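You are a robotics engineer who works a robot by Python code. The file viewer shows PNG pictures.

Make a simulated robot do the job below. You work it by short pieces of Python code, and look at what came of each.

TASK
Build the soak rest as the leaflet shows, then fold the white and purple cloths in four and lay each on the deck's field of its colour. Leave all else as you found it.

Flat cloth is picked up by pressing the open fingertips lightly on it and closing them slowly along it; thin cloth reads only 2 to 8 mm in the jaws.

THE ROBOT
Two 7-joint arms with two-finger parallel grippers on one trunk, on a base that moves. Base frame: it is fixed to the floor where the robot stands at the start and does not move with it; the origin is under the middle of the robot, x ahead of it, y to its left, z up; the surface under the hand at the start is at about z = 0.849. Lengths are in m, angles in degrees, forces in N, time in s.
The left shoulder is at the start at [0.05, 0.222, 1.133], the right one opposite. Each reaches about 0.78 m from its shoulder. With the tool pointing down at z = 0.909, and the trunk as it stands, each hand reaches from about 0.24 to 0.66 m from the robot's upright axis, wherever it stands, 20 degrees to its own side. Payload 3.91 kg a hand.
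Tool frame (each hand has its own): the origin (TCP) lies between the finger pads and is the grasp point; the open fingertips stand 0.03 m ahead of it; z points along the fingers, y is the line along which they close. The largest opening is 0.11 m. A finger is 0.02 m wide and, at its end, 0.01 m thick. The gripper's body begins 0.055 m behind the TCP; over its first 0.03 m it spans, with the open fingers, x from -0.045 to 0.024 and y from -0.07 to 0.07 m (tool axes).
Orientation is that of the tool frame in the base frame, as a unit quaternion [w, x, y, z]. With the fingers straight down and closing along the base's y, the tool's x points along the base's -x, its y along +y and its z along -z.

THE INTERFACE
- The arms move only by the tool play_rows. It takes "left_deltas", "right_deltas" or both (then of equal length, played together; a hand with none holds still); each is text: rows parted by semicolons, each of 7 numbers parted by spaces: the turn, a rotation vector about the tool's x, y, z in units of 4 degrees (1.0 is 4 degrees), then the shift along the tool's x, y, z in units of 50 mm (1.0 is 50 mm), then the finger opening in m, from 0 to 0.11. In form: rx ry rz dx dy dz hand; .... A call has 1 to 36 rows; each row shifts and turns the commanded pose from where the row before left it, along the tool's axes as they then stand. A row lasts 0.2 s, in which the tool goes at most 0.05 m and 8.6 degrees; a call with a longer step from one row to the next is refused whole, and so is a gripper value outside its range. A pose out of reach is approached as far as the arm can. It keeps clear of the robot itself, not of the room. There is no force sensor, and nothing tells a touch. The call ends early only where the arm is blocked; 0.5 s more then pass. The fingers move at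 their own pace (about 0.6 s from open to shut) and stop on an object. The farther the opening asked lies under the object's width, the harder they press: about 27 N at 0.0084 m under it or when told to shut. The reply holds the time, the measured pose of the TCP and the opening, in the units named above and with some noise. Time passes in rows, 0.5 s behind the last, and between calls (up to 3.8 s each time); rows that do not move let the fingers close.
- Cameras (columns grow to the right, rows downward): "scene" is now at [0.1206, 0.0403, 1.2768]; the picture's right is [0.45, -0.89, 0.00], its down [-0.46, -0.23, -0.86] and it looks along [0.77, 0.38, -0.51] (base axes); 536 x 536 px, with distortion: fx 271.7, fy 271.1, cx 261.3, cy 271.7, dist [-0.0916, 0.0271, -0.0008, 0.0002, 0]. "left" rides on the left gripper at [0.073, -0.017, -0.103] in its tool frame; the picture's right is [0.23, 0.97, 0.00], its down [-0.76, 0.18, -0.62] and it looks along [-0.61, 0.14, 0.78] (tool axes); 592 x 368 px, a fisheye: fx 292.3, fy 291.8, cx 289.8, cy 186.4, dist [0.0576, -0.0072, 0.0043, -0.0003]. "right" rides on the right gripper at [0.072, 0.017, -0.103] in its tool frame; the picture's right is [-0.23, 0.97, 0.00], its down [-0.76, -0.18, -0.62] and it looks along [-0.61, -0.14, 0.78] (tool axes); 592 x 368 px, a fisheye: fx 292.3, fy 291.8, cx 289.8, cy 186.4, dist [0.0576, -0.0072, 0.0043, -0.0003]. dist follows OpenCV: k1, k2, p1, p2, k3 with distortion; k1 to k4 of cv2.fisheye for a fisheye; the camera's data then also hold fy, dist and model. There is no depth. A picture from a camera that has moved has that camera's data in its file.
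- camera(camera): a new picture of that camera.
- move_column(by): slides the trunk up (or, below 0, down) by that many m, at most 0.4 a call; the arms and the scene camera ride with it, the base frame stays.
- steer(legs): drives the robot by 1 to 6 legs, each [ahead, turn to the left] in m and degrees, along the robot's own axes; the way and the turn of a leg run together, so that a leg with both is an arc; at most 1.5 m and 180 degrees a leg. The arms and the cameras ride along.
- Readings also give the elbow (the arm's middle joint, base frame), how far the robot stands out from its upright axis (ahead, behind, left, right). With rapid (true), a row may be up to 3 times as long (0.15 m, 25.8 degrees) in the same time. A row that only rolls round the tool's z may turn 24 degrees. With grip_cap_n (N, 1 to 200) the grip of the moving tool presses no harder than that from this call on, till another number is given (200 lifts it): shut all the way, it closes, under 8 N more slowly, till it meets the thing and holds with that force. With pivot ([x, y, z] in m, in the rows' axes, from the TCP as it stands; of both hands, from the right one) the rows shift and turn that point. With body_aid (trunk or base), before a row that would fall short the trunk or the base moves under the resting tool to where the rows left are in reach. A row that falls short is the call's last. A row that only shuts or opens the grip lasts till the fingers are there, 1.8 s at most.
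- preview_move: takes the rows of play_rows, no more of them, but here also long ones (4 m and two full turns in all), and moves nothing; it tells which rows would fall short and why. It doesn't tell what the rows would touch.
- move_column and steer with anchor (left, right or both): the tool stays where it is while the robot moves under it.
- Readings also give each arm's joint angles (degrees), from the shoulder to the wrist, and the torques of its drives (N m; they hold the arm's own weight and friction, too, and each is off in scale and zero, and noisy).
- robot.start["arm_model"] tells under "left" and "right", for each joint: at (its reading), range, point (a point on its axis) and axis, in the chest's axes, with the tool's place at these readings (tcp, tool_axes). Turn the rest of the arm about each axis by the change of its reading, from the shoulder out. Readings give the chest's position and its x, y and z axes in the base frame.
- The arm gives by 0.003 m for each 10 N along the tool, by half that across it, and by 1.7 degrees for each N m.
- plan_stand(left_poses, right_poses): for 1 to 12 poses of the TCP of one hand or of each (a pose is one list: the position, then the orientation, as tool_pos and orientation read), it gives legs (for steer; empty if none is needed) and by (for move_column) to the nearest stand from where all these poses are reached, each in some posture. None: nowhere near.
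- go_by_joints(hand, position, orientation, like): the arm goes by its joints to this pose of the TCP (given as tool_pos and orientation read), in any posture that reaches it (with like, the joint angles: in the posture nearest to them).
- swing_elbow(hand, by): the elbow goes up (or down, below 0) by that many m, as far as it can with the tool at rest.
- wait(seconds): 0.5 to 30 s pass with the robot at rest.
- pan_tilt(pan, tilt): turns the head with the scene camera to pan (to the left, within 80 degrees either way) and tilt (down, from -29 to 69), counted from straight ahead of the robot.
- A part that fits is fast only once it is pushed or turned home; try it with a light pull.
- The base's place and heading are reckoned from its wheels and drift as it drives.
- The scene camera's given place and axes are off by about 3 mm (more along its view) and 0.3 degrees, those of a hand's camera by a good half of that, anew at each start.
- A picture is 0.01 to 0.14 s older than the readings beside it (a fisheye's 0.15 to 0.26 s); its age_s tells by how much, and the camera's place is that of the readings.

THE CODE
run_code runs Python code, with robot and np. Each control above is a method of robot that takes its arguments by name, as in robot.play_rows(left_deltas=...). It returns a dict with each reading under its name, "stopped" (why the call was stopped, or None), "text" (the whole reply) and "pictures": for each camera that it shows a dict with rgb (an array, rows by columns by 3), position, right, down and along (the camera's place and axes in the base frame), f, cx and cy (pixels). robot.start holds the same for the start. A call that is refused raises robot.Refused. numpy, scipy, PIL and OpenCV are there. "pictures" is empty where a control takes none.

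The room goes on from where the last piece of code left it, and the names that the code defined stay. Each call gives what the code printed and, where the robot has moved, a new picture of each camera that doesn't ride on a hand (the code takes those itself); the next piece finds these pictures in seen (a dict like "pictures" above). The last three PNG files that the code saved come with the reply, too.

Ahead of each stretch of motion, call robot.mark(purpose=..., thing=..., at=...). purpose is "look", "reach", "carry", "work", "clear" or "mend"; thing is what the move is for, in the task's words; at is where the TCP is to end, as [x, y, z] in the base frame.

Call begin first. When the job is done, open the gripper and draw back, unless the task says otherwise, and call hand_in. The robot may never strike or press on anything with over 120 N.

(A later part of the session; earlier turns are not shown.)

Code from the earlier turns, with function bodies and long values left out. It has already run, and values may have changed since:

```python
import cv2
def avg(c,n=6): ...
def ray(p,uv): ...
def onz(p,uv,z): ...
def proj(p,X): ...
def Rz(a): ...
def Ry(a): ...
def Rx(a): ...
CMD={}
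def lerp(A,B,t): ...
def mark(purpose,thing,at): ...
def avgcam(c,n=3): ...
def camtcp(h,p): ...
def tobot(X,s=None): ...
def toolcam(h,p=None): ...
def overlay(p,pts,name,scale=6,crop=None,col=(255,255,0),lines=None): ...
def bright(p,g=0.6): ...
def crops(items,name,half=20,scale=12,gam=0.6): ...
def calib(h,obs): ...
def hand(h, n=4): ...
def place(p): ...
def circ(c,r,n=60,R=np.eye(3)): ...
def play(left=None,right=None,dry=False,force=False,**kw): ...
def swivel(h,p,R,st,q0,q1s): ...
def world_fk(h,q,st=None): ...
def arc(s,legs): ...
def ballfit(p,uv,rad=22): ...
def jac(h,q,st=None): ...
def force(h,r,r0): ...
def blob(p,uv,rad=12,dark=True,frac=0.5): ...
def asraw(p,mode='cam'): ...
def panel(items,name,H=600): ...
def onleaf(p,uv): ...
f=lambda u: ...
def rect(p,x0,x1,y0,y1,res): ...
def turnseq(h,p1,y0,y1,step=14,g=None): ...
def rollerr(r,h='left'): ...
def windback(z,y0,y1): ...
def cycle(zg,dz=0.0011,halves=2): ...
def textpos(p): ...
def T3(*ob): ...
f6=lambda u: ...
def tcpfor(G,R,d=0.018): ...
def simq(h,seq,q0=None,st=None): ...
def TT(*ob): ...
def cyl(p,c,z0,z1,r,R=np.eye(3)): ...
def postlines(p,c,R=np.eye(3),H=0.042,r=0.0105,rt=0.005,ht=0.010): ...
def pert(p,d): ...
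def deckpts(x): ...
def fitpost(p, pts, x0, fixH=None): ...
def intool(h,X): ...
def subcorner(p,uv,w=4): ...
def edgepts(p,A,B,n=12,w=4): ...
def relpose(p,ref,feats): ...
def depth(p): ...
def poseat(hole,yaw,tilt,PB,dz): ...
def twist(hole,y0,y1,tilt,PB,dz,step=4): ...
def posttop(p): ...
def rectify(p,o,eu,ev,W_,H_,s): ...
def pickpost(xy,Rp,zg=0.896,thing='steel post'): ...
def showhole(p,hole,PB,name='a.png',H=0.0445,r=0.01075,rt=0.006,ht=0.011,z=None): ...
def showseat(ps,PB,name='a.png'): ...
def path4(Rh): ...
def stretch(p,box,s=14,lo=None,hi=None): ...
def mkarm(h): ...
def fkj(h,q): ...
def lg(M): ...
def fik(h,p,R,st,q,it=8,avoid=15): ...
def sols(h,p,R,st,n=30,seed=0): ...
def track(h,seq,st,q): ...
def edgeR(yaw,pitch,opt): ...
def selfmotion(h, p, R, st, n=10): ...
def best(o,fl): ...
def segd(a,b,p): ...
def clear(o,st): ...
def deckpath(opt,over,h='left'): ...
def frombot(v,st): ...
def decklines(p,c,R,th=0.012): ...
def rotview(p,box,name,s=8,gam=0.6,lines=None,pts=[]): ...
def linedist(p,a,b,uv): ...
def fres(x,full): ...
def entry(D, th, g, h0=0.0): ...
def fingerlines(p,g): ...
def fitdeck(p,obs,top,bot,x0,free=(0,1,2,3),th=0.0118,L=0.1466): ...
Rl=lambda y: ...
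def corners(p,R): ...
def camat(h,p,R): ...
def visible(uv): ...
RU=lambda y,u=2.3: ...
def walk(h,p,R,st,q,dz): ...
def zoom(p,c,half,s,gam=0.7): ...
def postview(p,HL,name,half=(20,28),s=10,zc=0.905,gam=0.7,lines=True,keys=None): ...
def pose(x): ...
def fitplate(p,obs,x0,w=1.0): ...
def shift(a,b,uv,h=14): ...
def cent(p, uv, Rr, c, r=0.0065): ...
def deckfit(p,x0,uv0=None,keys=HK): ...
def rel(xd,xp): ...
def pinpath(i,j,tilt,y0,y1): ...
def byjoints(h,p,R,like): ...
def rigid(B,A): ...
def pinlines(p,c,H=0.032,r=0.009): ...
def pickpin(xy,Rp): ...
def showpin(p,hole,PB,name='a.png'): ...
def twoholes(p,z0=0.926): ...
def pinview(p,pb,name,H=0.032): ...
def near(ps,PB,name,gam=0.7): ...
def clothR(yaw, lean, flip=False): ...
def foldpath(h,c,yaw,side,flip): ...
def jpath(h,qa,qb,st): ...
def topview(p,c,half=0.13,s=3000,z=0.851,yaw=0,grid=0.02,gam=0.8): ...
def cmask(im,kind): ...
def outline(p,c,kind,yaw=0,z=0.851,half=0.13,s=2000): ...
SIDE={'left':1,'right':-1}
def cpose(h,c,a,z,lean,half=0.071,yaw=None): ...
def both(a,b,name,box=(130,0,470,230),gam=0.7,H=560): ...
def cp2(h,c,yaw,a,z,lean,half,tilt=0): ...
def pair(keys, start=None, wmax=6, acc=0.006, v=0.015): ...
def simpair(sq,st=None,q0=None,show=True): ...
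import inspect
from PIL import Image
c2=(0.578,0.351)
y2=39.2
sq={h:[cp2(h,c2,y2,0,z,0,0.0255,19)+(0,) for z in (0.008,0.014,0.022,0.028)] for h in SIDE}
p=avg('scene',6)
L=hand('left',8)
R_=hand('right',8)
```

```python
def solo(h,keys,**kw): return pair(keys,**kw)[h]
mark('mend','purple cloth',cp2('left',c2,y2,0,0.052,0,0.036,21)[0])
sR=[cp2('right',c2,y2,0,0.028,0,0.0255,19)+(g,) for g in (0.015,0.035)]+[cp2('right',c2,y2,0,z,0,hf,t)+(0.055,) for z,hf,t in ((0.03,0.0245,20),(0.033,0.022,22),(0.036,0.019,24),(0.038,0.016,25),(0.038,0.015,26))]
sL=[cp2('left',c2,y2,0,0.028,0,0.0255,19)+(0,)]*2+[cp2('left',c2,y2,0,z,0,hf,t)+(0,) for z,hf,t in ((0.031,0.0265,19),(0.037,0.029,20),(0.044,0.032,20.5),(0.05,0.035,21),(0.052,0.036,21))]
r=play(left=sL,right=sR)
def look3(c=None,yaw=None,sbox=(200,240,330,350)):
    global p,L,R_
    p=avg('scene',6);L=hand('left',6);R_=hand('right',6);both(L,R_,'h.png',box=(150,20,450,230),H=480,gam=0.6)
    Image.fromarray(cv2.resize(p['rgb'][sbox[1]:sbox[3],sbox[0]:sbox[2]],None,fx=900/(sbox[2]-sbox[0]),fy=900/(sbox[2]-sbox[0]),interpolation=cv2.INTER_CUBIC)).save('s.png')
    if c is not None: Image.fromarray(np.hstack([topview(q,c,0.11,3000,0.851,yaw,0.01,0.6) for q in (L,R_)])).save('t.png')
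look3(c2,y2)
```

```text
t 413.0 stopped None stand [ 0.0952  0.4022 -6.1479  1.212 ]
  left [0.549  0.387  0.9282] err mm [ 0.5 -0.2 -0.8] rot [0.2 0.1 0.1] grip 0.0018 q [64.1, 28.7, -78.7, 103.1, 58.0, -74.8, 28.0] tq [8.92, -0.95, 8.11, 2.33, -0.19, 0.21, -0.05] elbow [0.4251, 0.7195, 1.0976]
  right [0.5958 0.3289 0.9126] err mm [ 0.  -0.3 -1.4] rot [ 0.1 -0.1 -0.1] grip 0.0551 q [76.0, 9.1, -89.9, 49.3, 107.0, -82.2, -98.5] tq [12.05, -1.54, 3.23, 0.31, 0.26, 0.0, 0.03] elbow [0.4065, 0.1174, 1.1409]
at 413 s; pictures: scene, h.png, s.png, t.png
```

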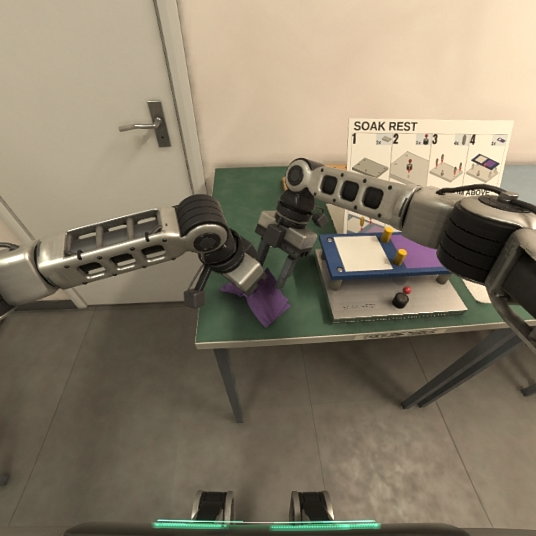

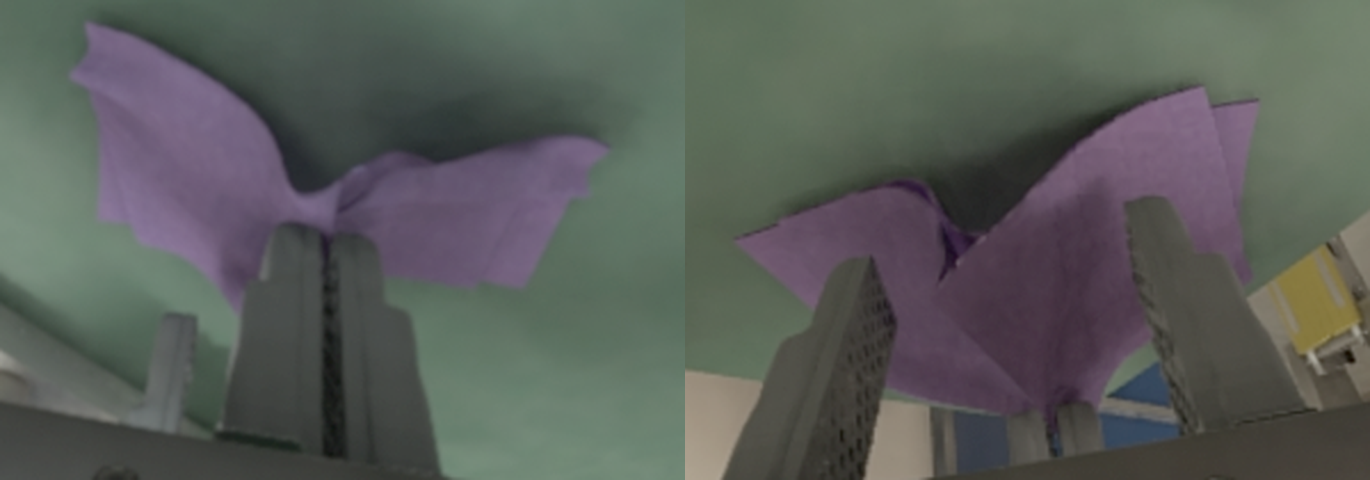

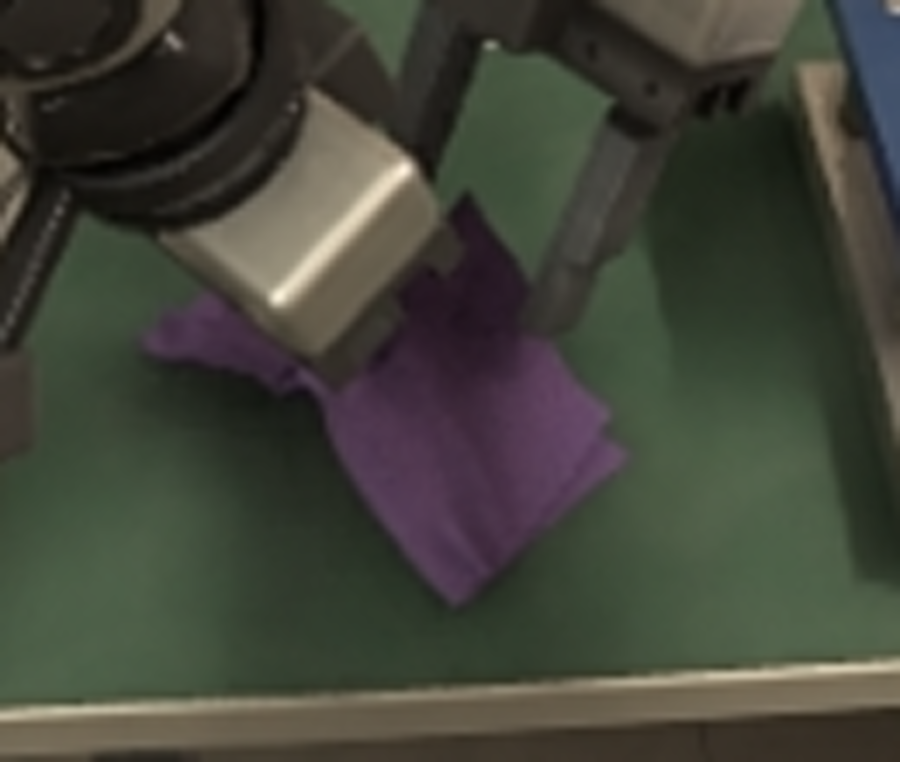

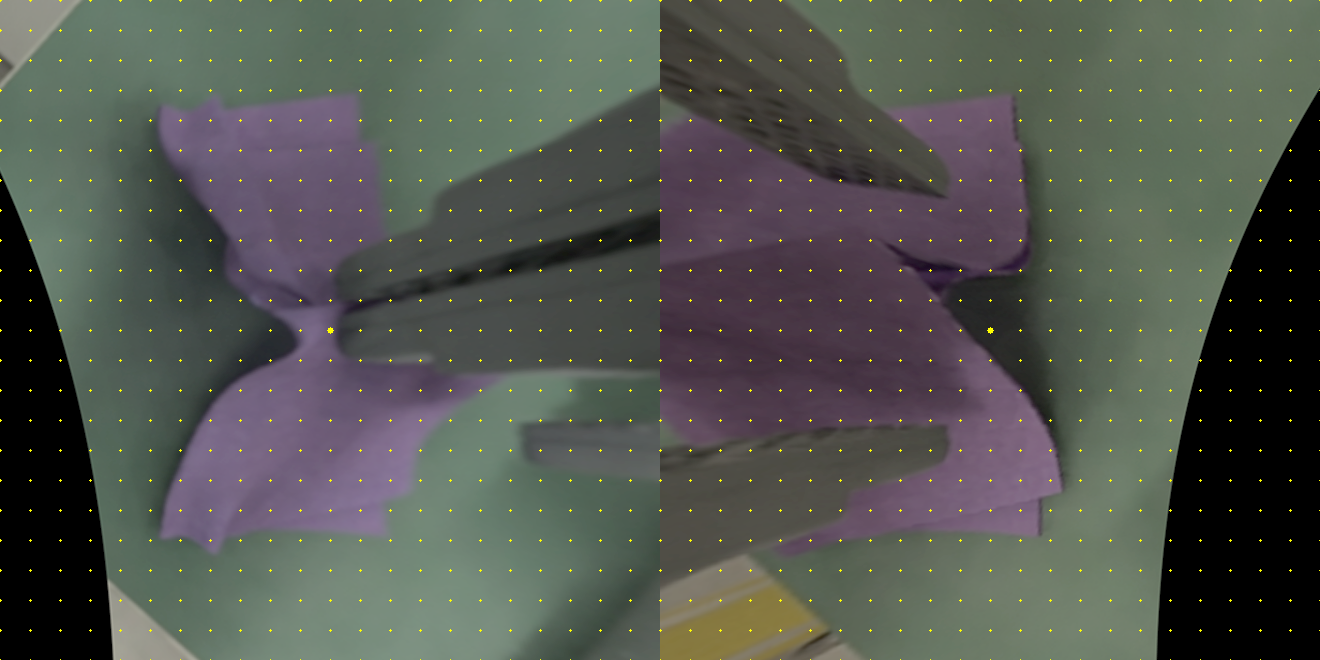

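```python
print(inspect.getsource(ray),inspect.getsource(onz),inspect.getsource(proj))
def tri2(obs):
    A=np.zeros((3,3));b=np.zeros(3)
    for q,u,v in obs:
        d=np.array(ray(q,u,v));d=d[-1] if d.ndim==2 else d;d=d/np.linalg.norm(d);M=np.eye(3)-np.outer(d,d);A+=M;b+=M@np.array(q['position'])
    return np.linalg.solve(A,b)
def loc(X,c=None,yaw=None): return np.round(Rz(y2 if yaw is None else yaw).T@(np.array(X)-[*(c2 if c is None else c)[:2],0.849]),4)
both(L,R_,'h.png',box=(220,70,340,190),H=600,gam=0.5)
```

```text
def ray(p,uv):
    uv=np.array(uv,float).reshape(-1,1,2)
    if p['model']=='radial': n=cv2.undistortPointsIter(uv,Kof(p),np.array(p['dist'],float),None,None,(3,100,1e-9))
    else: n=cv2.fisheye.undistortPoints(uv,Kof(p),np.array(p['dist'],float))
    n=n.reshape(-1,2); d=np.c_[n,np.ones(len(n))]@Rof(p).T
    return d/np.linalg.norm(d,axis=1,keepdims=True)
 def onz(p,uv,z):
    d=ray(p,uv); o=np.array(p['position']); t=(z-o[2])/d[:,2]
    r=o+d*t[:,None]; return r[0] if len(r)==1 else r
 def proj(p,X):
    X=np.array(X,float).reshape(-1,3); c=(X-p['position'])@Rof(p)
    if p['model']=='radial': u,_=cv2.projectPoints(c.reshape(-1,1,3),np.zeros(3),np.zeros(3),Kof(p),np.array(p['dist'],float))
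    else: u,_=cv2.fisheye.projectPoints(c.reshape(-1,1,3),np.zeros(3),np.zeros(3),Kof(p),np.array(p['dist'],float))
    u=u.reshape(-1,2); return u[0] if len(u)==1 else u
at 413 s; pictures: h.png
```

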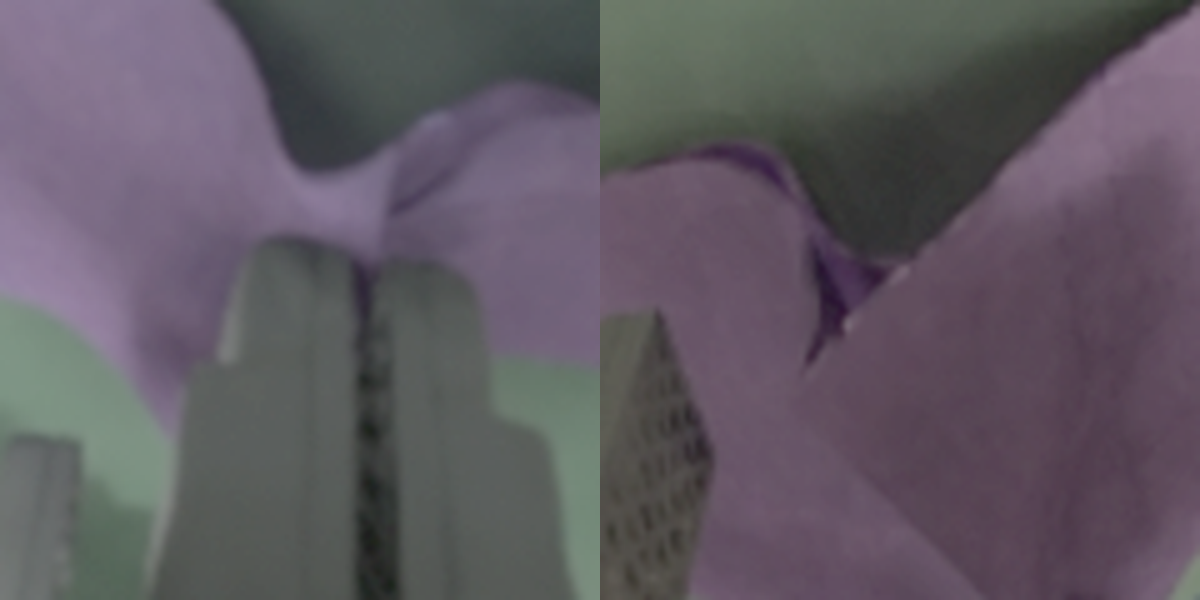

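```python
def tri2(obs):
    A=np.zeros((3,3));b=np.zeros(3)
    for q,u,v in obs:
        d=ray(q,(u,v))[0];M=np.eye(3)-np.outer(d,d);A+=M;b+=M@np.array(q['position'])
    X=np.linalg.solve(A,b);return X,[np.round(proj(q,X)-(u,v),1) for q,u,v in obs]
X,e=tri2([(p,266.7,267.4),(R_,220+(797-600)/5-.5,70+392/5-.5)]);print('top apex',loc(X),e)
for z in (0.02,0.025,0.03,0.035,0.04,0.045): print(z,loc(onz(R_,(220+(880-600)/5,70+266/5),0.849+z)))
for nm,uv in dict(farfoot=(220+(745-600)/5,70+143/5),nearflank=(220+(1100-600)/5,70+72/5)).items(): print(nm,[loc(onz(R_,uv,0.849+z)).tolist() for z in (0.003,0.01,0.02)])
```

```text
top apex [ 0.0132 -0.0307  0.0525] [array([0.3, 0.3]), array([-1.6,  1.3])]
0.02 [ 0.0086 -0.0056  0.02  ]
0.025 [ 0.0074 -0.0118  0.025 ]
0.03 [ 0.0062 -0.0179  0.03  ]
0.035 [ 0.005  -0.0241  0.035 ]
0.04 [ 0.0038 -0.0303  0.04  ]
0.045 [ 0.0026 -0.0364  0.045 ]
farfoot [[0.022, -0.0128, 0.003], [0.0198, -0.0199, 0.01], [0.0166, -0.0299, 0.02]]
nearflank [[-0.0203, -0.0117, 0.003], [-0.0201, -0.0187, 0.01], [-0.0198, -0.0289, 0.02]]
at 413 s; pictures: none, as the robot has not moved
```

```python
kL=(*c2,y2,0,0.052,0,0.036,21,0);kR=(*c2,y2,0,0.038,0,0.015,26,0.055)
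kL1=(*c2,y2,0,0.059,0,0.046,2,0);kR1=(*c2,y2,0.004,0.036,0,0.012,30,0.055)
sL=solo('left',[kL,kL1],wmax=5);n=len(sL)
def lerp(h,a,b,n):
    a=np.array(a,float);b=np.array(b,float);t=np.linspace(0,1,n+1)[1:];t=t*t*(3-2*t)
    return [cp2(h,k[:2],*k[2:8])+(k[8],) for k in a+(b-a)*t[:,None]]
mark('mend','purple cloth',sL[-1][0])
r=play(left=sL,right=lerp('right',kR,kR1,n));kL,kR=kL1,kR1
look3(c2,y2)
```

```text
t 414.5 stopped None stand [ 0.0952  0.4023 -6.1422  1.212 ]
  left [0.5478 0.3866 0.9388] err mm [-0.5 -0.9  0.8] rot [0.1 0.2 0.2] grip 0.0018 q [70.3, 18.6, -79.8, 89.2, 70.5, -91.5, 24.0] tq [9.78, -1.12, 7.59, 2.07, 0.1, -0.01, -0.06] elbow [0.447, 0.6626, 1.116]
  right [0.5987 0.3322 0.9121] err mm [ 0.5 -0.4  1.1] rot [ 0.1 -0.3  0.1] grip 0.0551 q [74.7, 6.8, -88.1, 43.4, 109.2, -84.1, -102.5] tq [12.28, -1.51, 3.14, 0.94, 0.32, -0.08, 0.06] elbow [0.4039, 0.13, 1.1342]
at 415 s; pictures: scene, h.png, s.png, t.png
```

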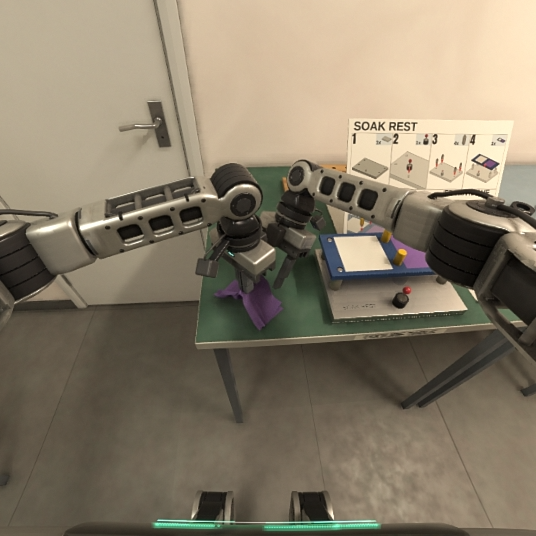

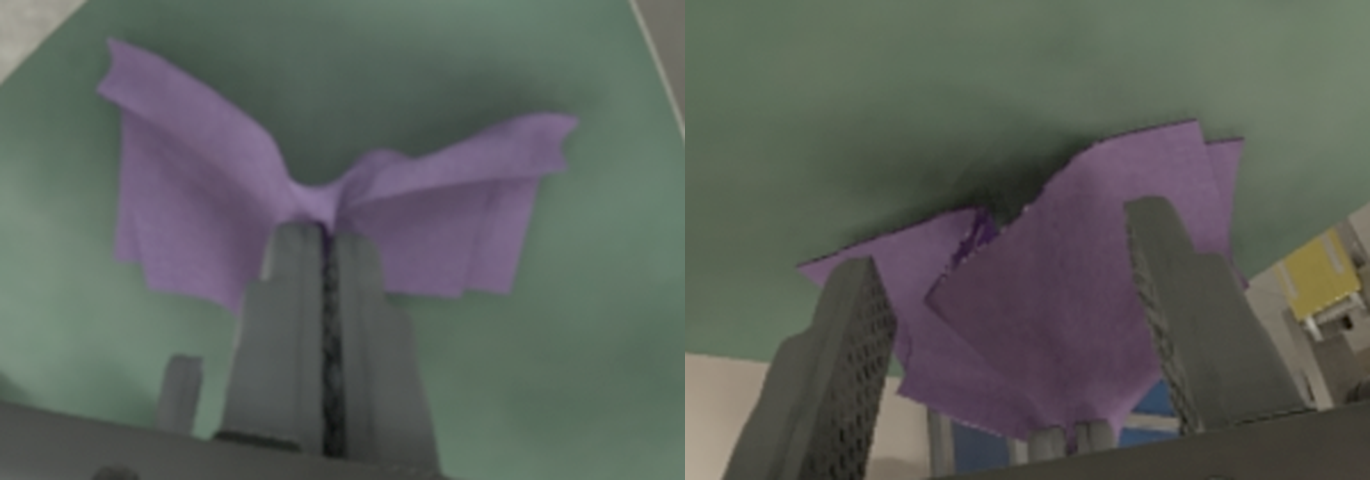

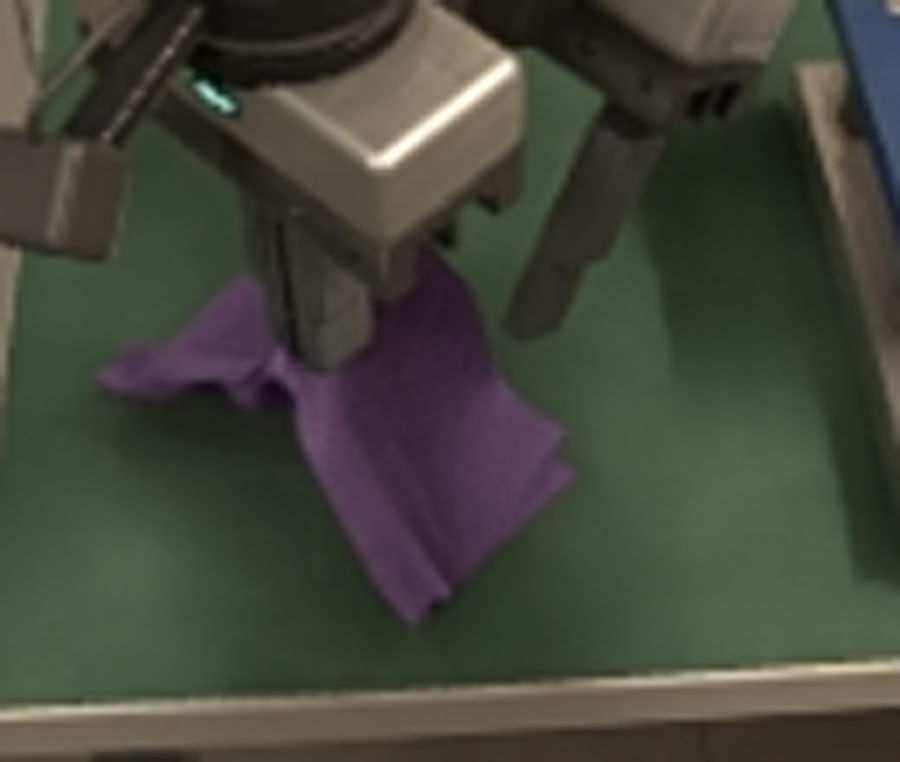

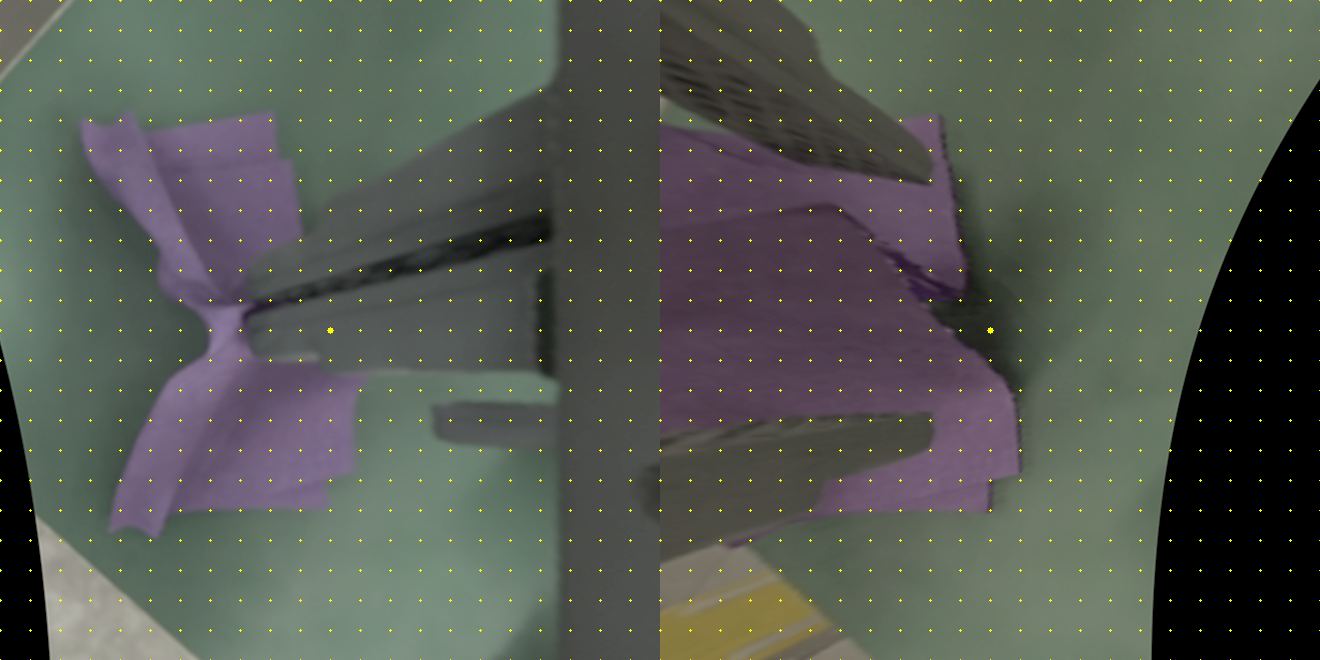

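```python
both(L,R_,'h.png',box=(220,70,340,190),H=600,gam=0.5)
Lp=np.array([0,0.046,0.074])
for z in (0.03,0.035,0.04,0.045,0.05,0.055):
    X=onz(R_,(254.7,150.2),0.849+z);print('top',loc(X),round(np.linalg.norm(loc(X)-Lp),3),np.round((proj(p,X)-(200,240))*6.92))
for z in (0.015,0.02,0.025,0.03,0.035,0.04): print('low',loc(onz(R_,(286,122),0.849+z)))
```

```text
top [0.0279 0.0044 0.03  ] 0.067 [351. 274.]
top [ 0.0255 -0.004   0.035 ] 0.068 [376. 254.]
top [ 0.0231 -0.0124  0.04  ] 0.071 [400. 233.]
top [ 0.0207 -0.0208  0.045 ] 0.076 [424. 212.]
top [ 0.0183 -0.0292  0.05  ] 0.081 [449. 191.]
top [ 0.0159 -0.0376  0.055 ] 0.087 [473. 170.]
low [0.0078 0.0046 0.015 ]
low [ 0.0067 -0.0025  0.02  ]
low [ 0.0057 -0.0097  0.025 ]
low [ 0.0047 -0.0168  0.03  ]
low [ 0.0037 -0.024   0.035 ]
low [ 0.0026 -0.0311  0.04  ]
at 415 s; pictures: h.png
```

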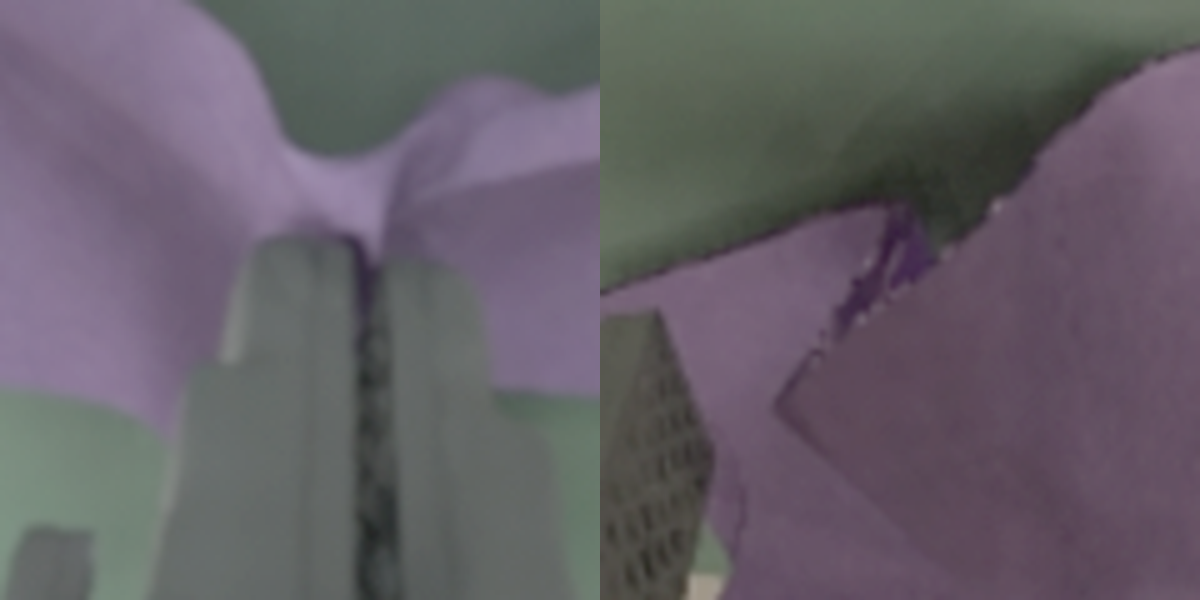

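```python
kL1=(*c2,y2,0.001,0.060,0,0.046,6,0);kR1=(*c2,y2,0.004,0.017,0,-0.013,30,0.062)
sL=lerp('left',kL,kL1,5);sR=lerp('right',kR,kR1,5)
sR+=[sR[-1][:2]+(g,) for g in (0.052,0.042,0.032,0.022,0.012,0.004,0,0)]
mark('reach','purple cloth',sR[-1][0])
r=play(left=sL,right=sR);kL=kL1;kR=kR1[:8]+(0,)
look3(c2,y2)
```

```text
t 432.4 stopped None stand [ 0.0954  0.4019 -6.1479  1.2124]
  left [0.5478 0.3885 0.938 ] err mm [ 0.1 -1.2 -0.8] rot [0.3 0.  0.3] grip 0.0018 q [70.1, 21.2, -80.5, 92.8, 69.2, -87.7, 25.2] tq [9.51, -0.73, 7.99, 2.13, -0.03, 0.08, -0.04] elbow [0.445, 0.6757, 1.1189]
  right [0.5827 0.3517 0.8902] err mm [ 0.3 -0.3 -1.8] rot [ 0.1 -0.   0. ] grip 0.0074 q [72.1, 6.6, -88.6, 47.1, 107.6, -80.9, -99.6] tq [12.58, -1.64, 3.21, 1.16, 0.4, -0.12, 0.07] elbow [0.4009, 0.1313, 1.1183]
at 432 s; pictures: scene, h.png, s.png, t.png
```

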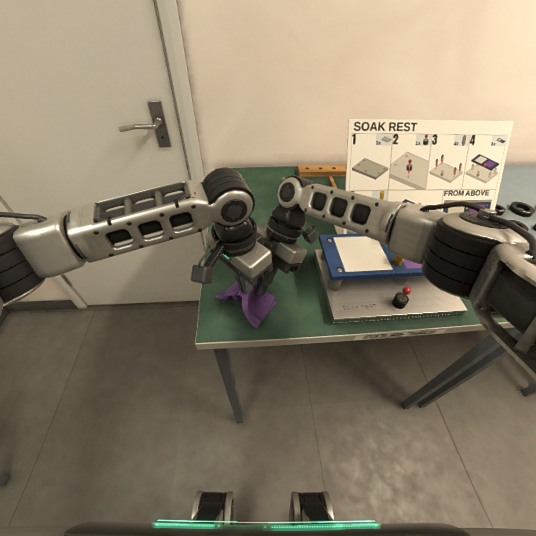

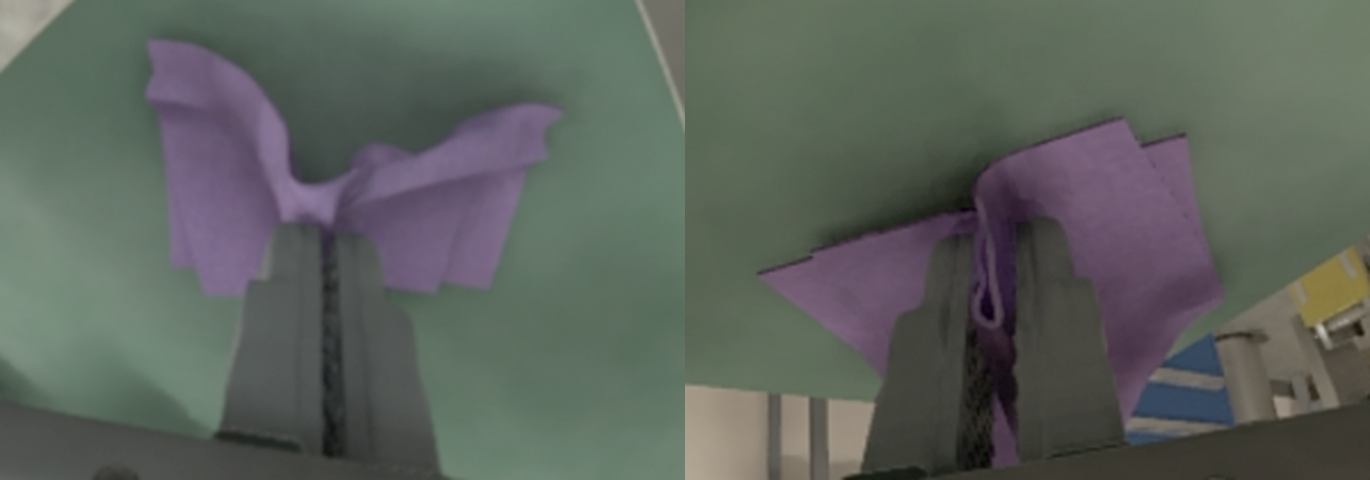

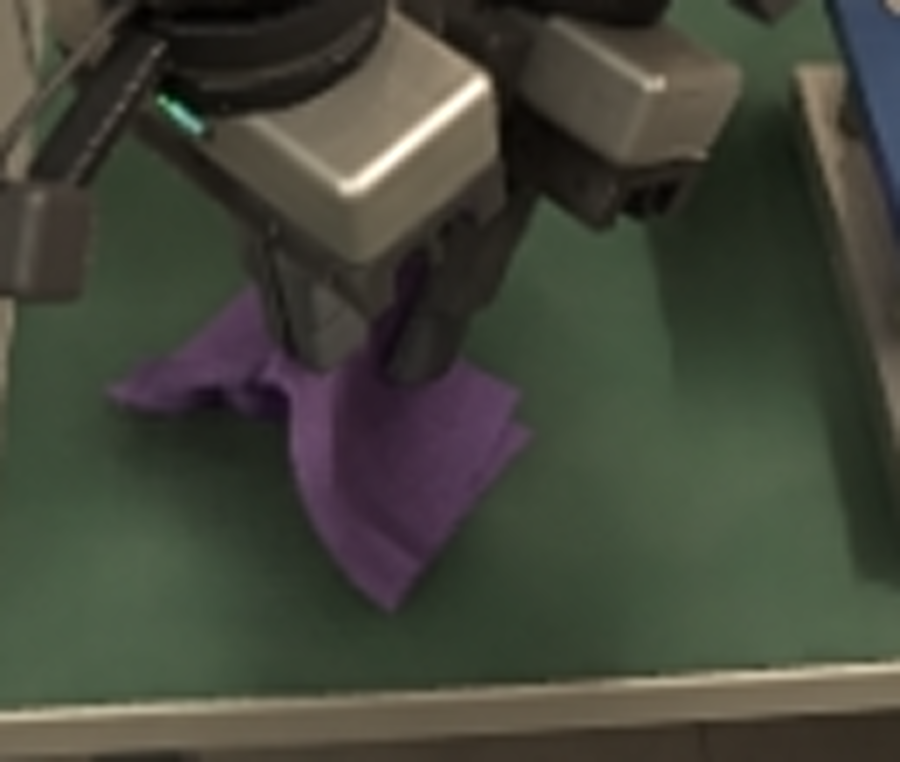

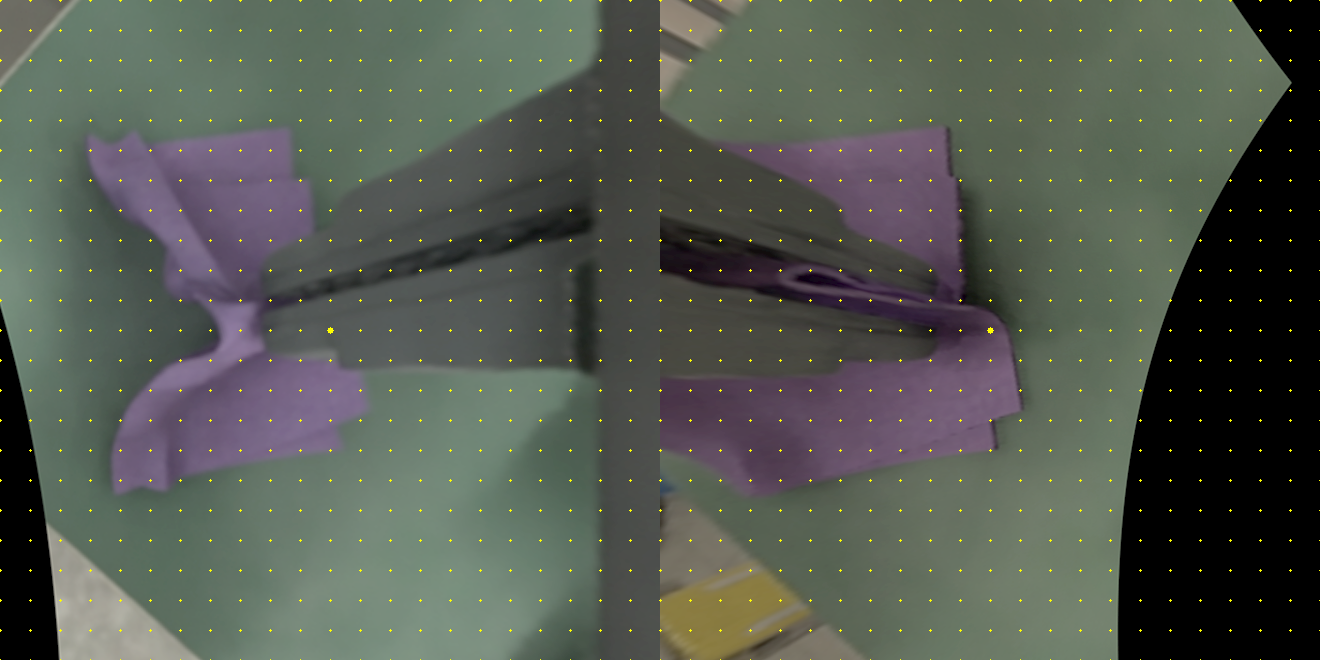

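```python
def rig(c,yaw,a,z,v,roll,lean=0,g=(0,0),rel=None):
    # both hands as one rigid body: frame at the right fingertip; roll raises the open-edge side
    M=Rz(yaw)@Ry(-lean)@Rx(-roll);o=np.array([c[0],c[1],0.849])+Rz(yaw)@[a,v,z]
    return {h:(o+M@(rel or REL)[h][0],M@(rel or REL)[h][1],g[i]) for i,h in enumerate(('left','right'))}
o0=np.array([*c2,0.849])+Rz(y2)@[0.004,0.013,0.017]
REL={h:(Rz(y2).T@(CMD[h][0]-o0),Rz(y2).T@CMD[h][1]) for h in SIDE}
def rigpath(keys,v=0.015,wmax=6,rel=None):
    # keys: cx,cy,yaw,a,z,v,roll,lean,gl,gr
    K=np.array(keys,float);F=lambda k:rig(k[:2],*k[2:8],g=k[8:10],rel=rel);seg=[]
    for a,b in zip(K,K[1:]):
        A,B=F(a),F(b);seg.append(max(0.3,max(max(np.linalg.norm(A[h][0]-B[h][0])/v,np.degrees(np.linalg.norm(lg(A[h][1].T@B[h][1])))/wmax) for h in SIDE)))
    from scipy.interpolate import PchipInterpolator
    T=np.r_[0,np.cumsum(seg)];f=PchipInterpolator(T,K);n=int(np.ceil(T[-1]))+2
    w=np.ones(n);w[0]=w[-1]=0.35;w[1]=w[-2]=min(0.75,w[1]);t=np.cumsum(w)/w.sum()*T[-1]
    P=[F(k) for k in f(t)];return {h:[x[h] for x in P] for h in SIDE}
g0=(*c2,y2,0.004,0.017,0.013,0,0,0,0);g1=(*c2,y2,0.004,0.085,0.0,22,0,0,0)
sq=rigpath([g0,g1],v=0.012);simpair(sq)
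mark('work','purple cloth',sq['right'][-1][0])
r=play(**sq);g0=g1
look3(sbox=(190,220,320,340))
```

```text
left 8 err 0.0 marg 28 min [ 67  22 -80  95  59 -87  25] max [ 70  35 -75 114  69 -74  31] wrist r 0.39
   right 8 err 0.0 marg 30 min [ 73   7 -95  49  96 -81 -98] max [ 86  10 -89  68 107 -80 -77] wrist r 0.51
   forearm gap 0.177
t 434.5 stopped None stand [ 0.0961  0.4029 -6.1422  1.213 ]
  left [0.5386 0.3996 0.9885] err mm [-1.8  0.9  0.5] rot [-0. -0.  0.] grip 0.0018 q [66.5, 35.1, -74.7, 114.0, 58.7, -74.4, 31.2] tq [8.02, 0.17, 8.59, 2.38, -0.43, 0.38, 0.01] elbow [0.4217, 0.7462, 1.1158]
  right [0.584  0.3509 0.9639] err mm [0.3 0.6 0.2] rot [-0.1 -0.3 -0.1] grip 0.0074 q [85.9, 9.8, -96.0, 68.9, 96.2, -80.4, -77.0] tq [12.41, -0.22, 3.93, 0.06, 0.04, 0.14, 0.06] elbow [0.4108, 0.1132, 1.1915]
at 435 s; pictures: scene, h.png, s.png
```

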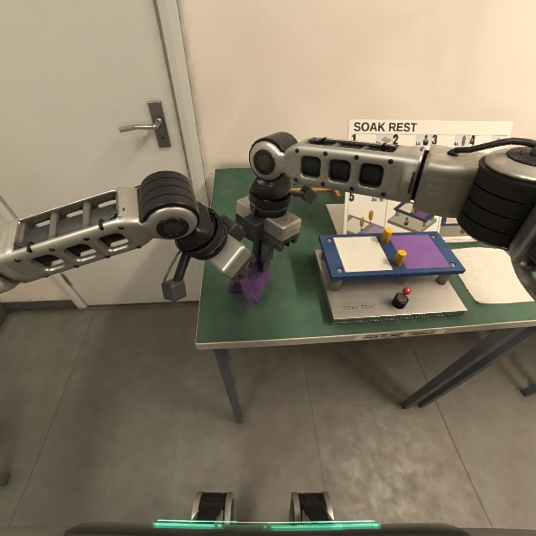

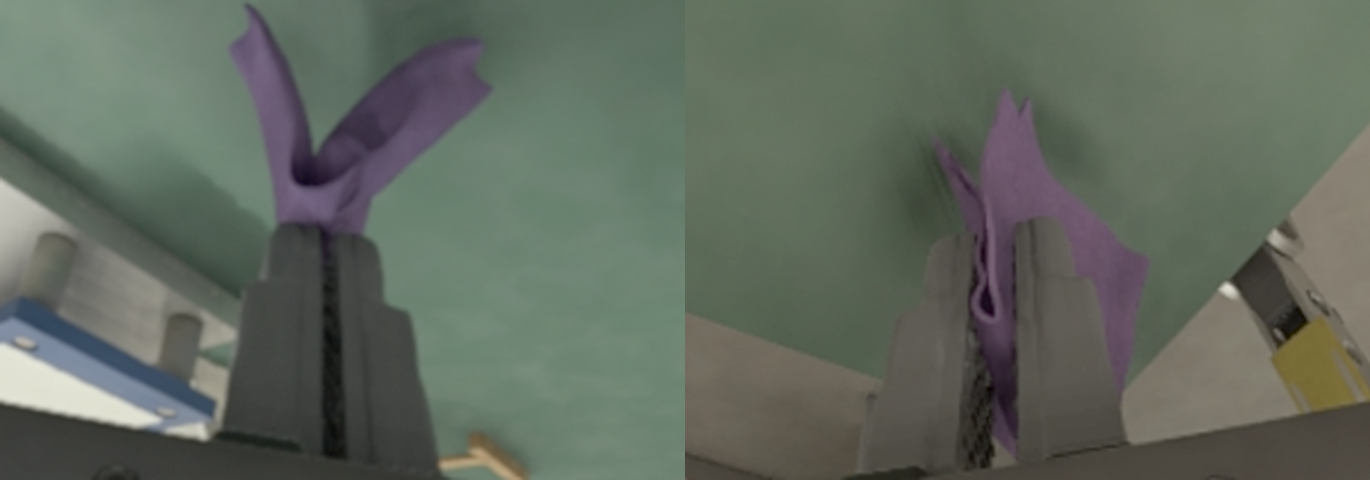

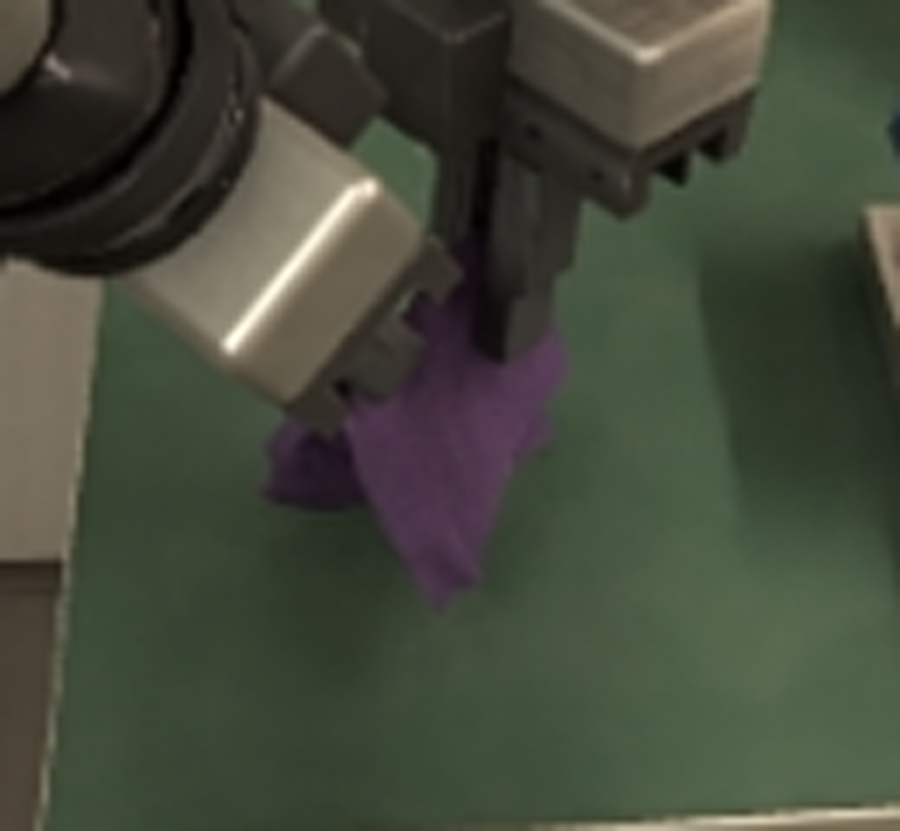

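```python
sc=lambda u,v:(p,190+u/6.923-.5,220+v/6.923-.5);lf=lambda u,v:(L,150+u/2.286-.5,20+v/2.286-.5);rt=lambda u,v:(R_,150+(u-685)/2.286-.5,20+v/2.286-.5)
for nm,ob in dict(nf1=[sc(440,608),lf(248,5)],nf2=[sc(478,580),lf(232,47)],nf2b=[sc(478,580),rt(1148,260)],ff1=[sc(262,492),lf(482,42)],ff2=[sc(270,445),lf(492,88)],ntop=[sc(565,365),rt(1005,90)],ntopb=[sc(565,365),rt(1028,100)],nlow=[sc(548,440),rt(1028,100)],nlowb=[sc(548,440),rt(1005,90)]).items():
    X,e=tri2(ob);print(nm,loc(X),e)
for h in SIDE: print(h,loc(CMD[h][0]+0.03*CMD[h][1][:,2]))
for z in (0.02,0.03,0.04,0.05): print([loc(onz(R_,rt(*uv)[1:],0.849+z)).tolist() for uv in ((935,138),(1005,90),(1028,100))])
both(L,R_,'h.png',box=(230,40,370,180),H=650,gam=0.5)
```

```text
nf1 [-0.0295  0.0537  0.0338] [array([-0.2,  0.5]), array([0.3, 1.7])]
nf2 [-0.032   0.0405  0.0375] [array([-0.1,  0.4]), array([0.2, 1.1])]
nf2b [-0.0327  0.0407  0.0396] [array([0.1, 0. ]), array([-0.1,  0.1])]
ff1 [0.0364 0.0637 0.0376] [array([-0.1,  0.5]), array([0.3, 1.6])]
ff2 [0.0438 0.0533 0.044 ] [array([-0. ,  0.7]), array([0.7, 2.1])]
ntop [-0.0025 -0.0279  0.0539] [array([0.3, 0.1]), array([-1. ,  0.9])]
ntopb [-0.0063 -0.0253  0.0583] [array([0.9, 0.3]), array([-2.7,  2.4])]
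nlow [-0.007  -0.0156  0.0326] [array([0.1, 0. ]), array([-0.2,  0.2])]
nlowb [-0.0026 -0.0185  0.0272] [array([-0.5, -0.2]), array([ 1.5, -1.3])]
left [0.001  0.0467 0.1125]
right [ 0.004 -0.     0.085]
[[0.0226, -0.0053, 0.02], [-0.001, -0.015, 0.02], [-0.0067, -0.0104, 0.02]]
[[0.0207, -0.0097, 0.03], [-0.0016, -0.0189, 0.03], [-0.0071, -0.0146, 0.03]]
[[0.0188, -0.0141, 0.04], [-0.0023, -0.0228, 0.04], [-0.0074, -0.0187, 0.04]]
[[0.0169, -0.0186, 0.05], [-0.0029, -0.0267, 0.05], [-0.0077, -0.0229, 0.05]]
at 435 s; pictures: h.png
```

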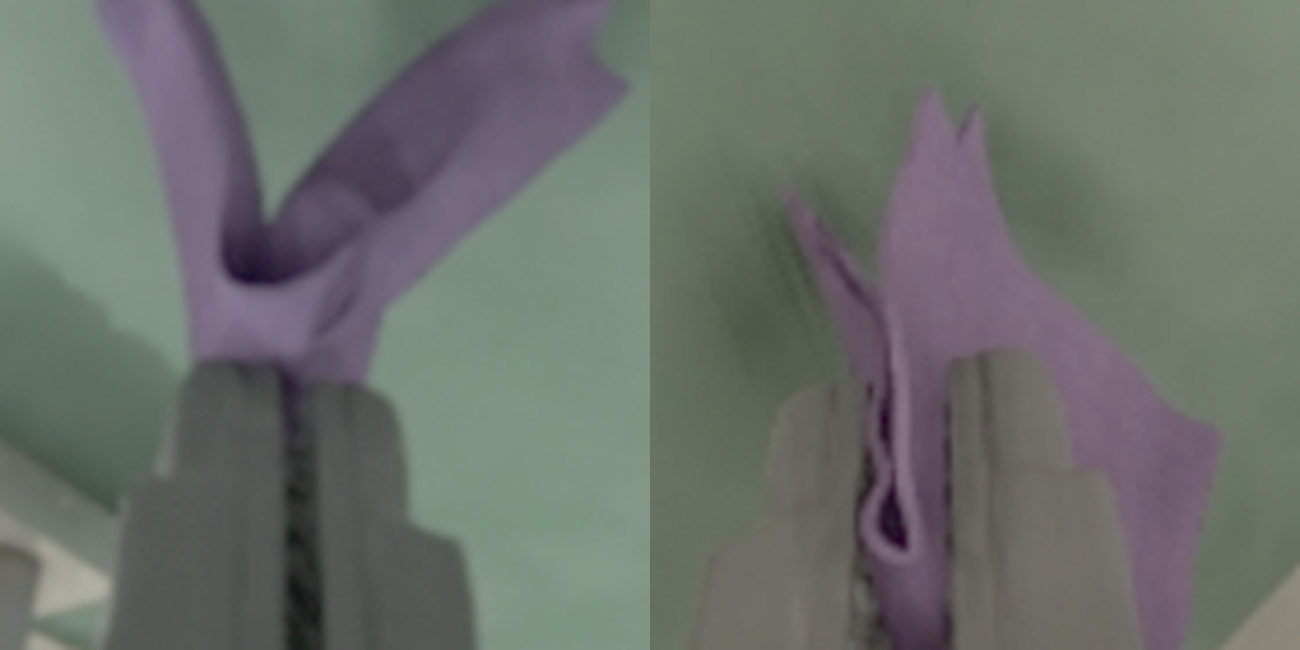

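```python
print([ (j['range']) for j in robot.start['arm_model']['left']['joints']] if 'joints' in robot.start['arm_model']['left'] else robot.start['arm_model']['left'].keys())
for yaw,c,z in ((-6,(0.56,0.37),0.12),(10,(0.56,0.37),0.12),(20,(0.55,0.38),0.11),(39,(0.55,0.38),0.11),(10,(0.52,0.42),0.11)):
  for roll in (-15,-28):
    print(yaw,c,roll);sq=rigpath([g0,(*c,yaw,0,z,0,roll,0,0,0)]);simpair(sq)
```

```text
dict_keys(['at', 'range', 'point', 'axis', 'slides', 'tcp', 'tool_axes'])
-6 (0.56, 0.37) -15
   left 12 err 0.0 marg 12 min [  68   12  -85   82   61 -103  -20] max [ 90  35 -74 113  86 -75  29] wrist r 0.4
   right 12 err 0.0 marg 33 min [ 73  10 -95  69  97 -81 -76] max [ 86  34 -84  93 107 -51 -43] wrist r 0.49
   forearm gap 0.181
-6 (0.56, 0.37) -28
   left 14 err 0.0 marg 9 min [  68    1  -98   72   61 -106  -20] max [ 98  34 -75 113  92 -76  29] wrist r 0.4
   right 14 err 0.0 marg 33 min [ 64  10 -95  68  97 -81 -77] max [ 86  37 -77  91 115 -46 -58] wrist r 0.5
   forearm gap 0.181
10 (0.56, 0.37) -15
   left 10 err 0.0 marg 11 min [  68   12  -85   81   61 -104   -5] max [ 89  34 -74 113  88 -76  29] wrist r 0.4
   right 10 err 0.0 marg 33 min [ 73  10 -95  68  98 -81 -77] max [ 86  28 -81  80 115 -65 -65] wrist r 0.51
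   forearm gap 0.181
10 (0.56, 0.37) -28
   left 12 err 0.0 marg 7 min [  68   -1  -98   66   61 -108   -9] max [ 97  34 -75 113  96 -76  29] wrist r 0.4
   right 12 err 0.0 marg 33 min [ 66  10 -95  66  98 -81 -78] max [ 86  29 -75  76 124 -65 -76] wrist r 0.51
   forearm gap 0.181
20 (0.55, 0.38) -15
   left 9 err 0.0 marg 11 min [  68   14  -84   85   61 -104    7] max [ 87  34 -75 113  88 -76  30] wrist r 0.4
   right 9 err 0.0 marg 33 min [ 73  10 -95  68  98 -81 -77] max [ 86  23 -81  73 117 -72 -75] wrist r 0.51
   forearm gap 0.181
20 (0.55, 0.38) -28
   left 11 err 0.0 marg 6 min [  68    2  -96   68   61 -109    2] max [ 95  34 -75 113  97 -76  30] wrist r 0.4
   right 11 err 0.0 marg 33 min [ 66  10 -95  64  98 -81 -85] max [ 85  23 -76  68 126 -74 -78] wrist r 0.51
   forearm gap 0.181
39 (0.55, 0.38) -15
   left 9 err 0.0 marg 10 min [  68   14  -82   84   61 -105   26] max [ 86  34 -75 113  89 -77  31] wrist r 0.4
   right 9 err 0.0 marg 26 min [ 75  10 -95  53  98 -89 -95] max [ 86  12 -82  68 120 -81 -78] wrist r 0.51
   forearm gap 0.178
39 (0.55, 0.38) -28
   left 11 err 0.0 marg 6 min [  68    2  -94   64   61 -109   17] max [ 93  34 -75 113 101 -77  31] wrist r 0.4
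   right 11 err 0.0 marg 18 min [  72    7  -95   39   98  -97 -104] max [ 85  11 -78  68 127 -81 -79] wrist r 0.51
   forearm gap 0.171
10 (0.52, 0.42) -15
   left 10 err 0.0 marg 11 min [  68   23  -85   99   61 -104    2] max [ 88  35 -74 113  89 -76  29] wrist r 0.4
   right 10 err 0.0 marg 33 min [ 72  10 -95  69  97 -81 -77] max [ 86  26 -84  89 109 -58 -55] wrist r 0.47
   forearm gap 0.181
10 (0.52, 0.42) -28
   left 12 err 0.0 marg 8 min [  68   12  -98   87   61 -107    1] max [ 97  35 -75 113  97 -76  30] wrist r 0.4
   right 12 err 0.0 marg 33 min [ 63  10 -95  68  98 -81 -77] max [ 86  28 -77  86 119 -56 -68] wrist r 0.49
   forearm gap 0.181
at 435 s; pictures: none, as the robot has not moved
```

```python
g1=(0.55,0.37,8,0,0.10,0,-22,0,0,0)
sq=rigpath([g0,g1]);simpair(sq)
sq['right']+=[sq['right'][-1][:2]+(g,) for g in (0.013,0.02,0.026)]
mark('mend','purple cloth',sq['right'][-1][0])
r=play(**sq);g0=g1[:9]+(0.026,)
look3(sbox=(190,210,320,330))
```

```text
left 11 err 0.0 marg 10 min [  68    6  -91   77   61 -105   -6] max [ 91  34 -75 113  90 -76  29] wrist r 0.4
   right 11 err 0.0 marg 33 min [ 67  10 -95  68  98 -81 -77] max [ 86  31 -79  81 118 -60 -70] wrist r 0.51
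   forearm gap 0.181
t 438.2 stopped None stand [ 0.0959  0.4023 -6.1479  1.2125]
  left [0.5455 0.375  1.031 ] err mm [-0.7 -0.7  0.9] rot [-0.1  0.1  0.1] grip 0.0018 q [92.5, 6.3, -93.3, 76.8, 91.7, -103.5, -5.5] tq [9.88, 0.18, 7.76, 0.14, -0.06, -0.2, 0.0] elbow [0.4687, 0.5971, 1.2233]
  right [0.5519 0.3465 0.9669] err mm [-1.4 -0.1 -0.6] rot [ 0.1 -0.1  0.2] grip 0.0265 q [67.6, 30.9, -80.2, 81.5, 119.6, -59.4, -70.4] tq [11.29, 0.28, 4.25, 2.0, 0.43, 0.36, 0.05] elbow [0.3521, 0.0142, 1.1148]
at 439 s; pictures: scene, h.png, s.png
```

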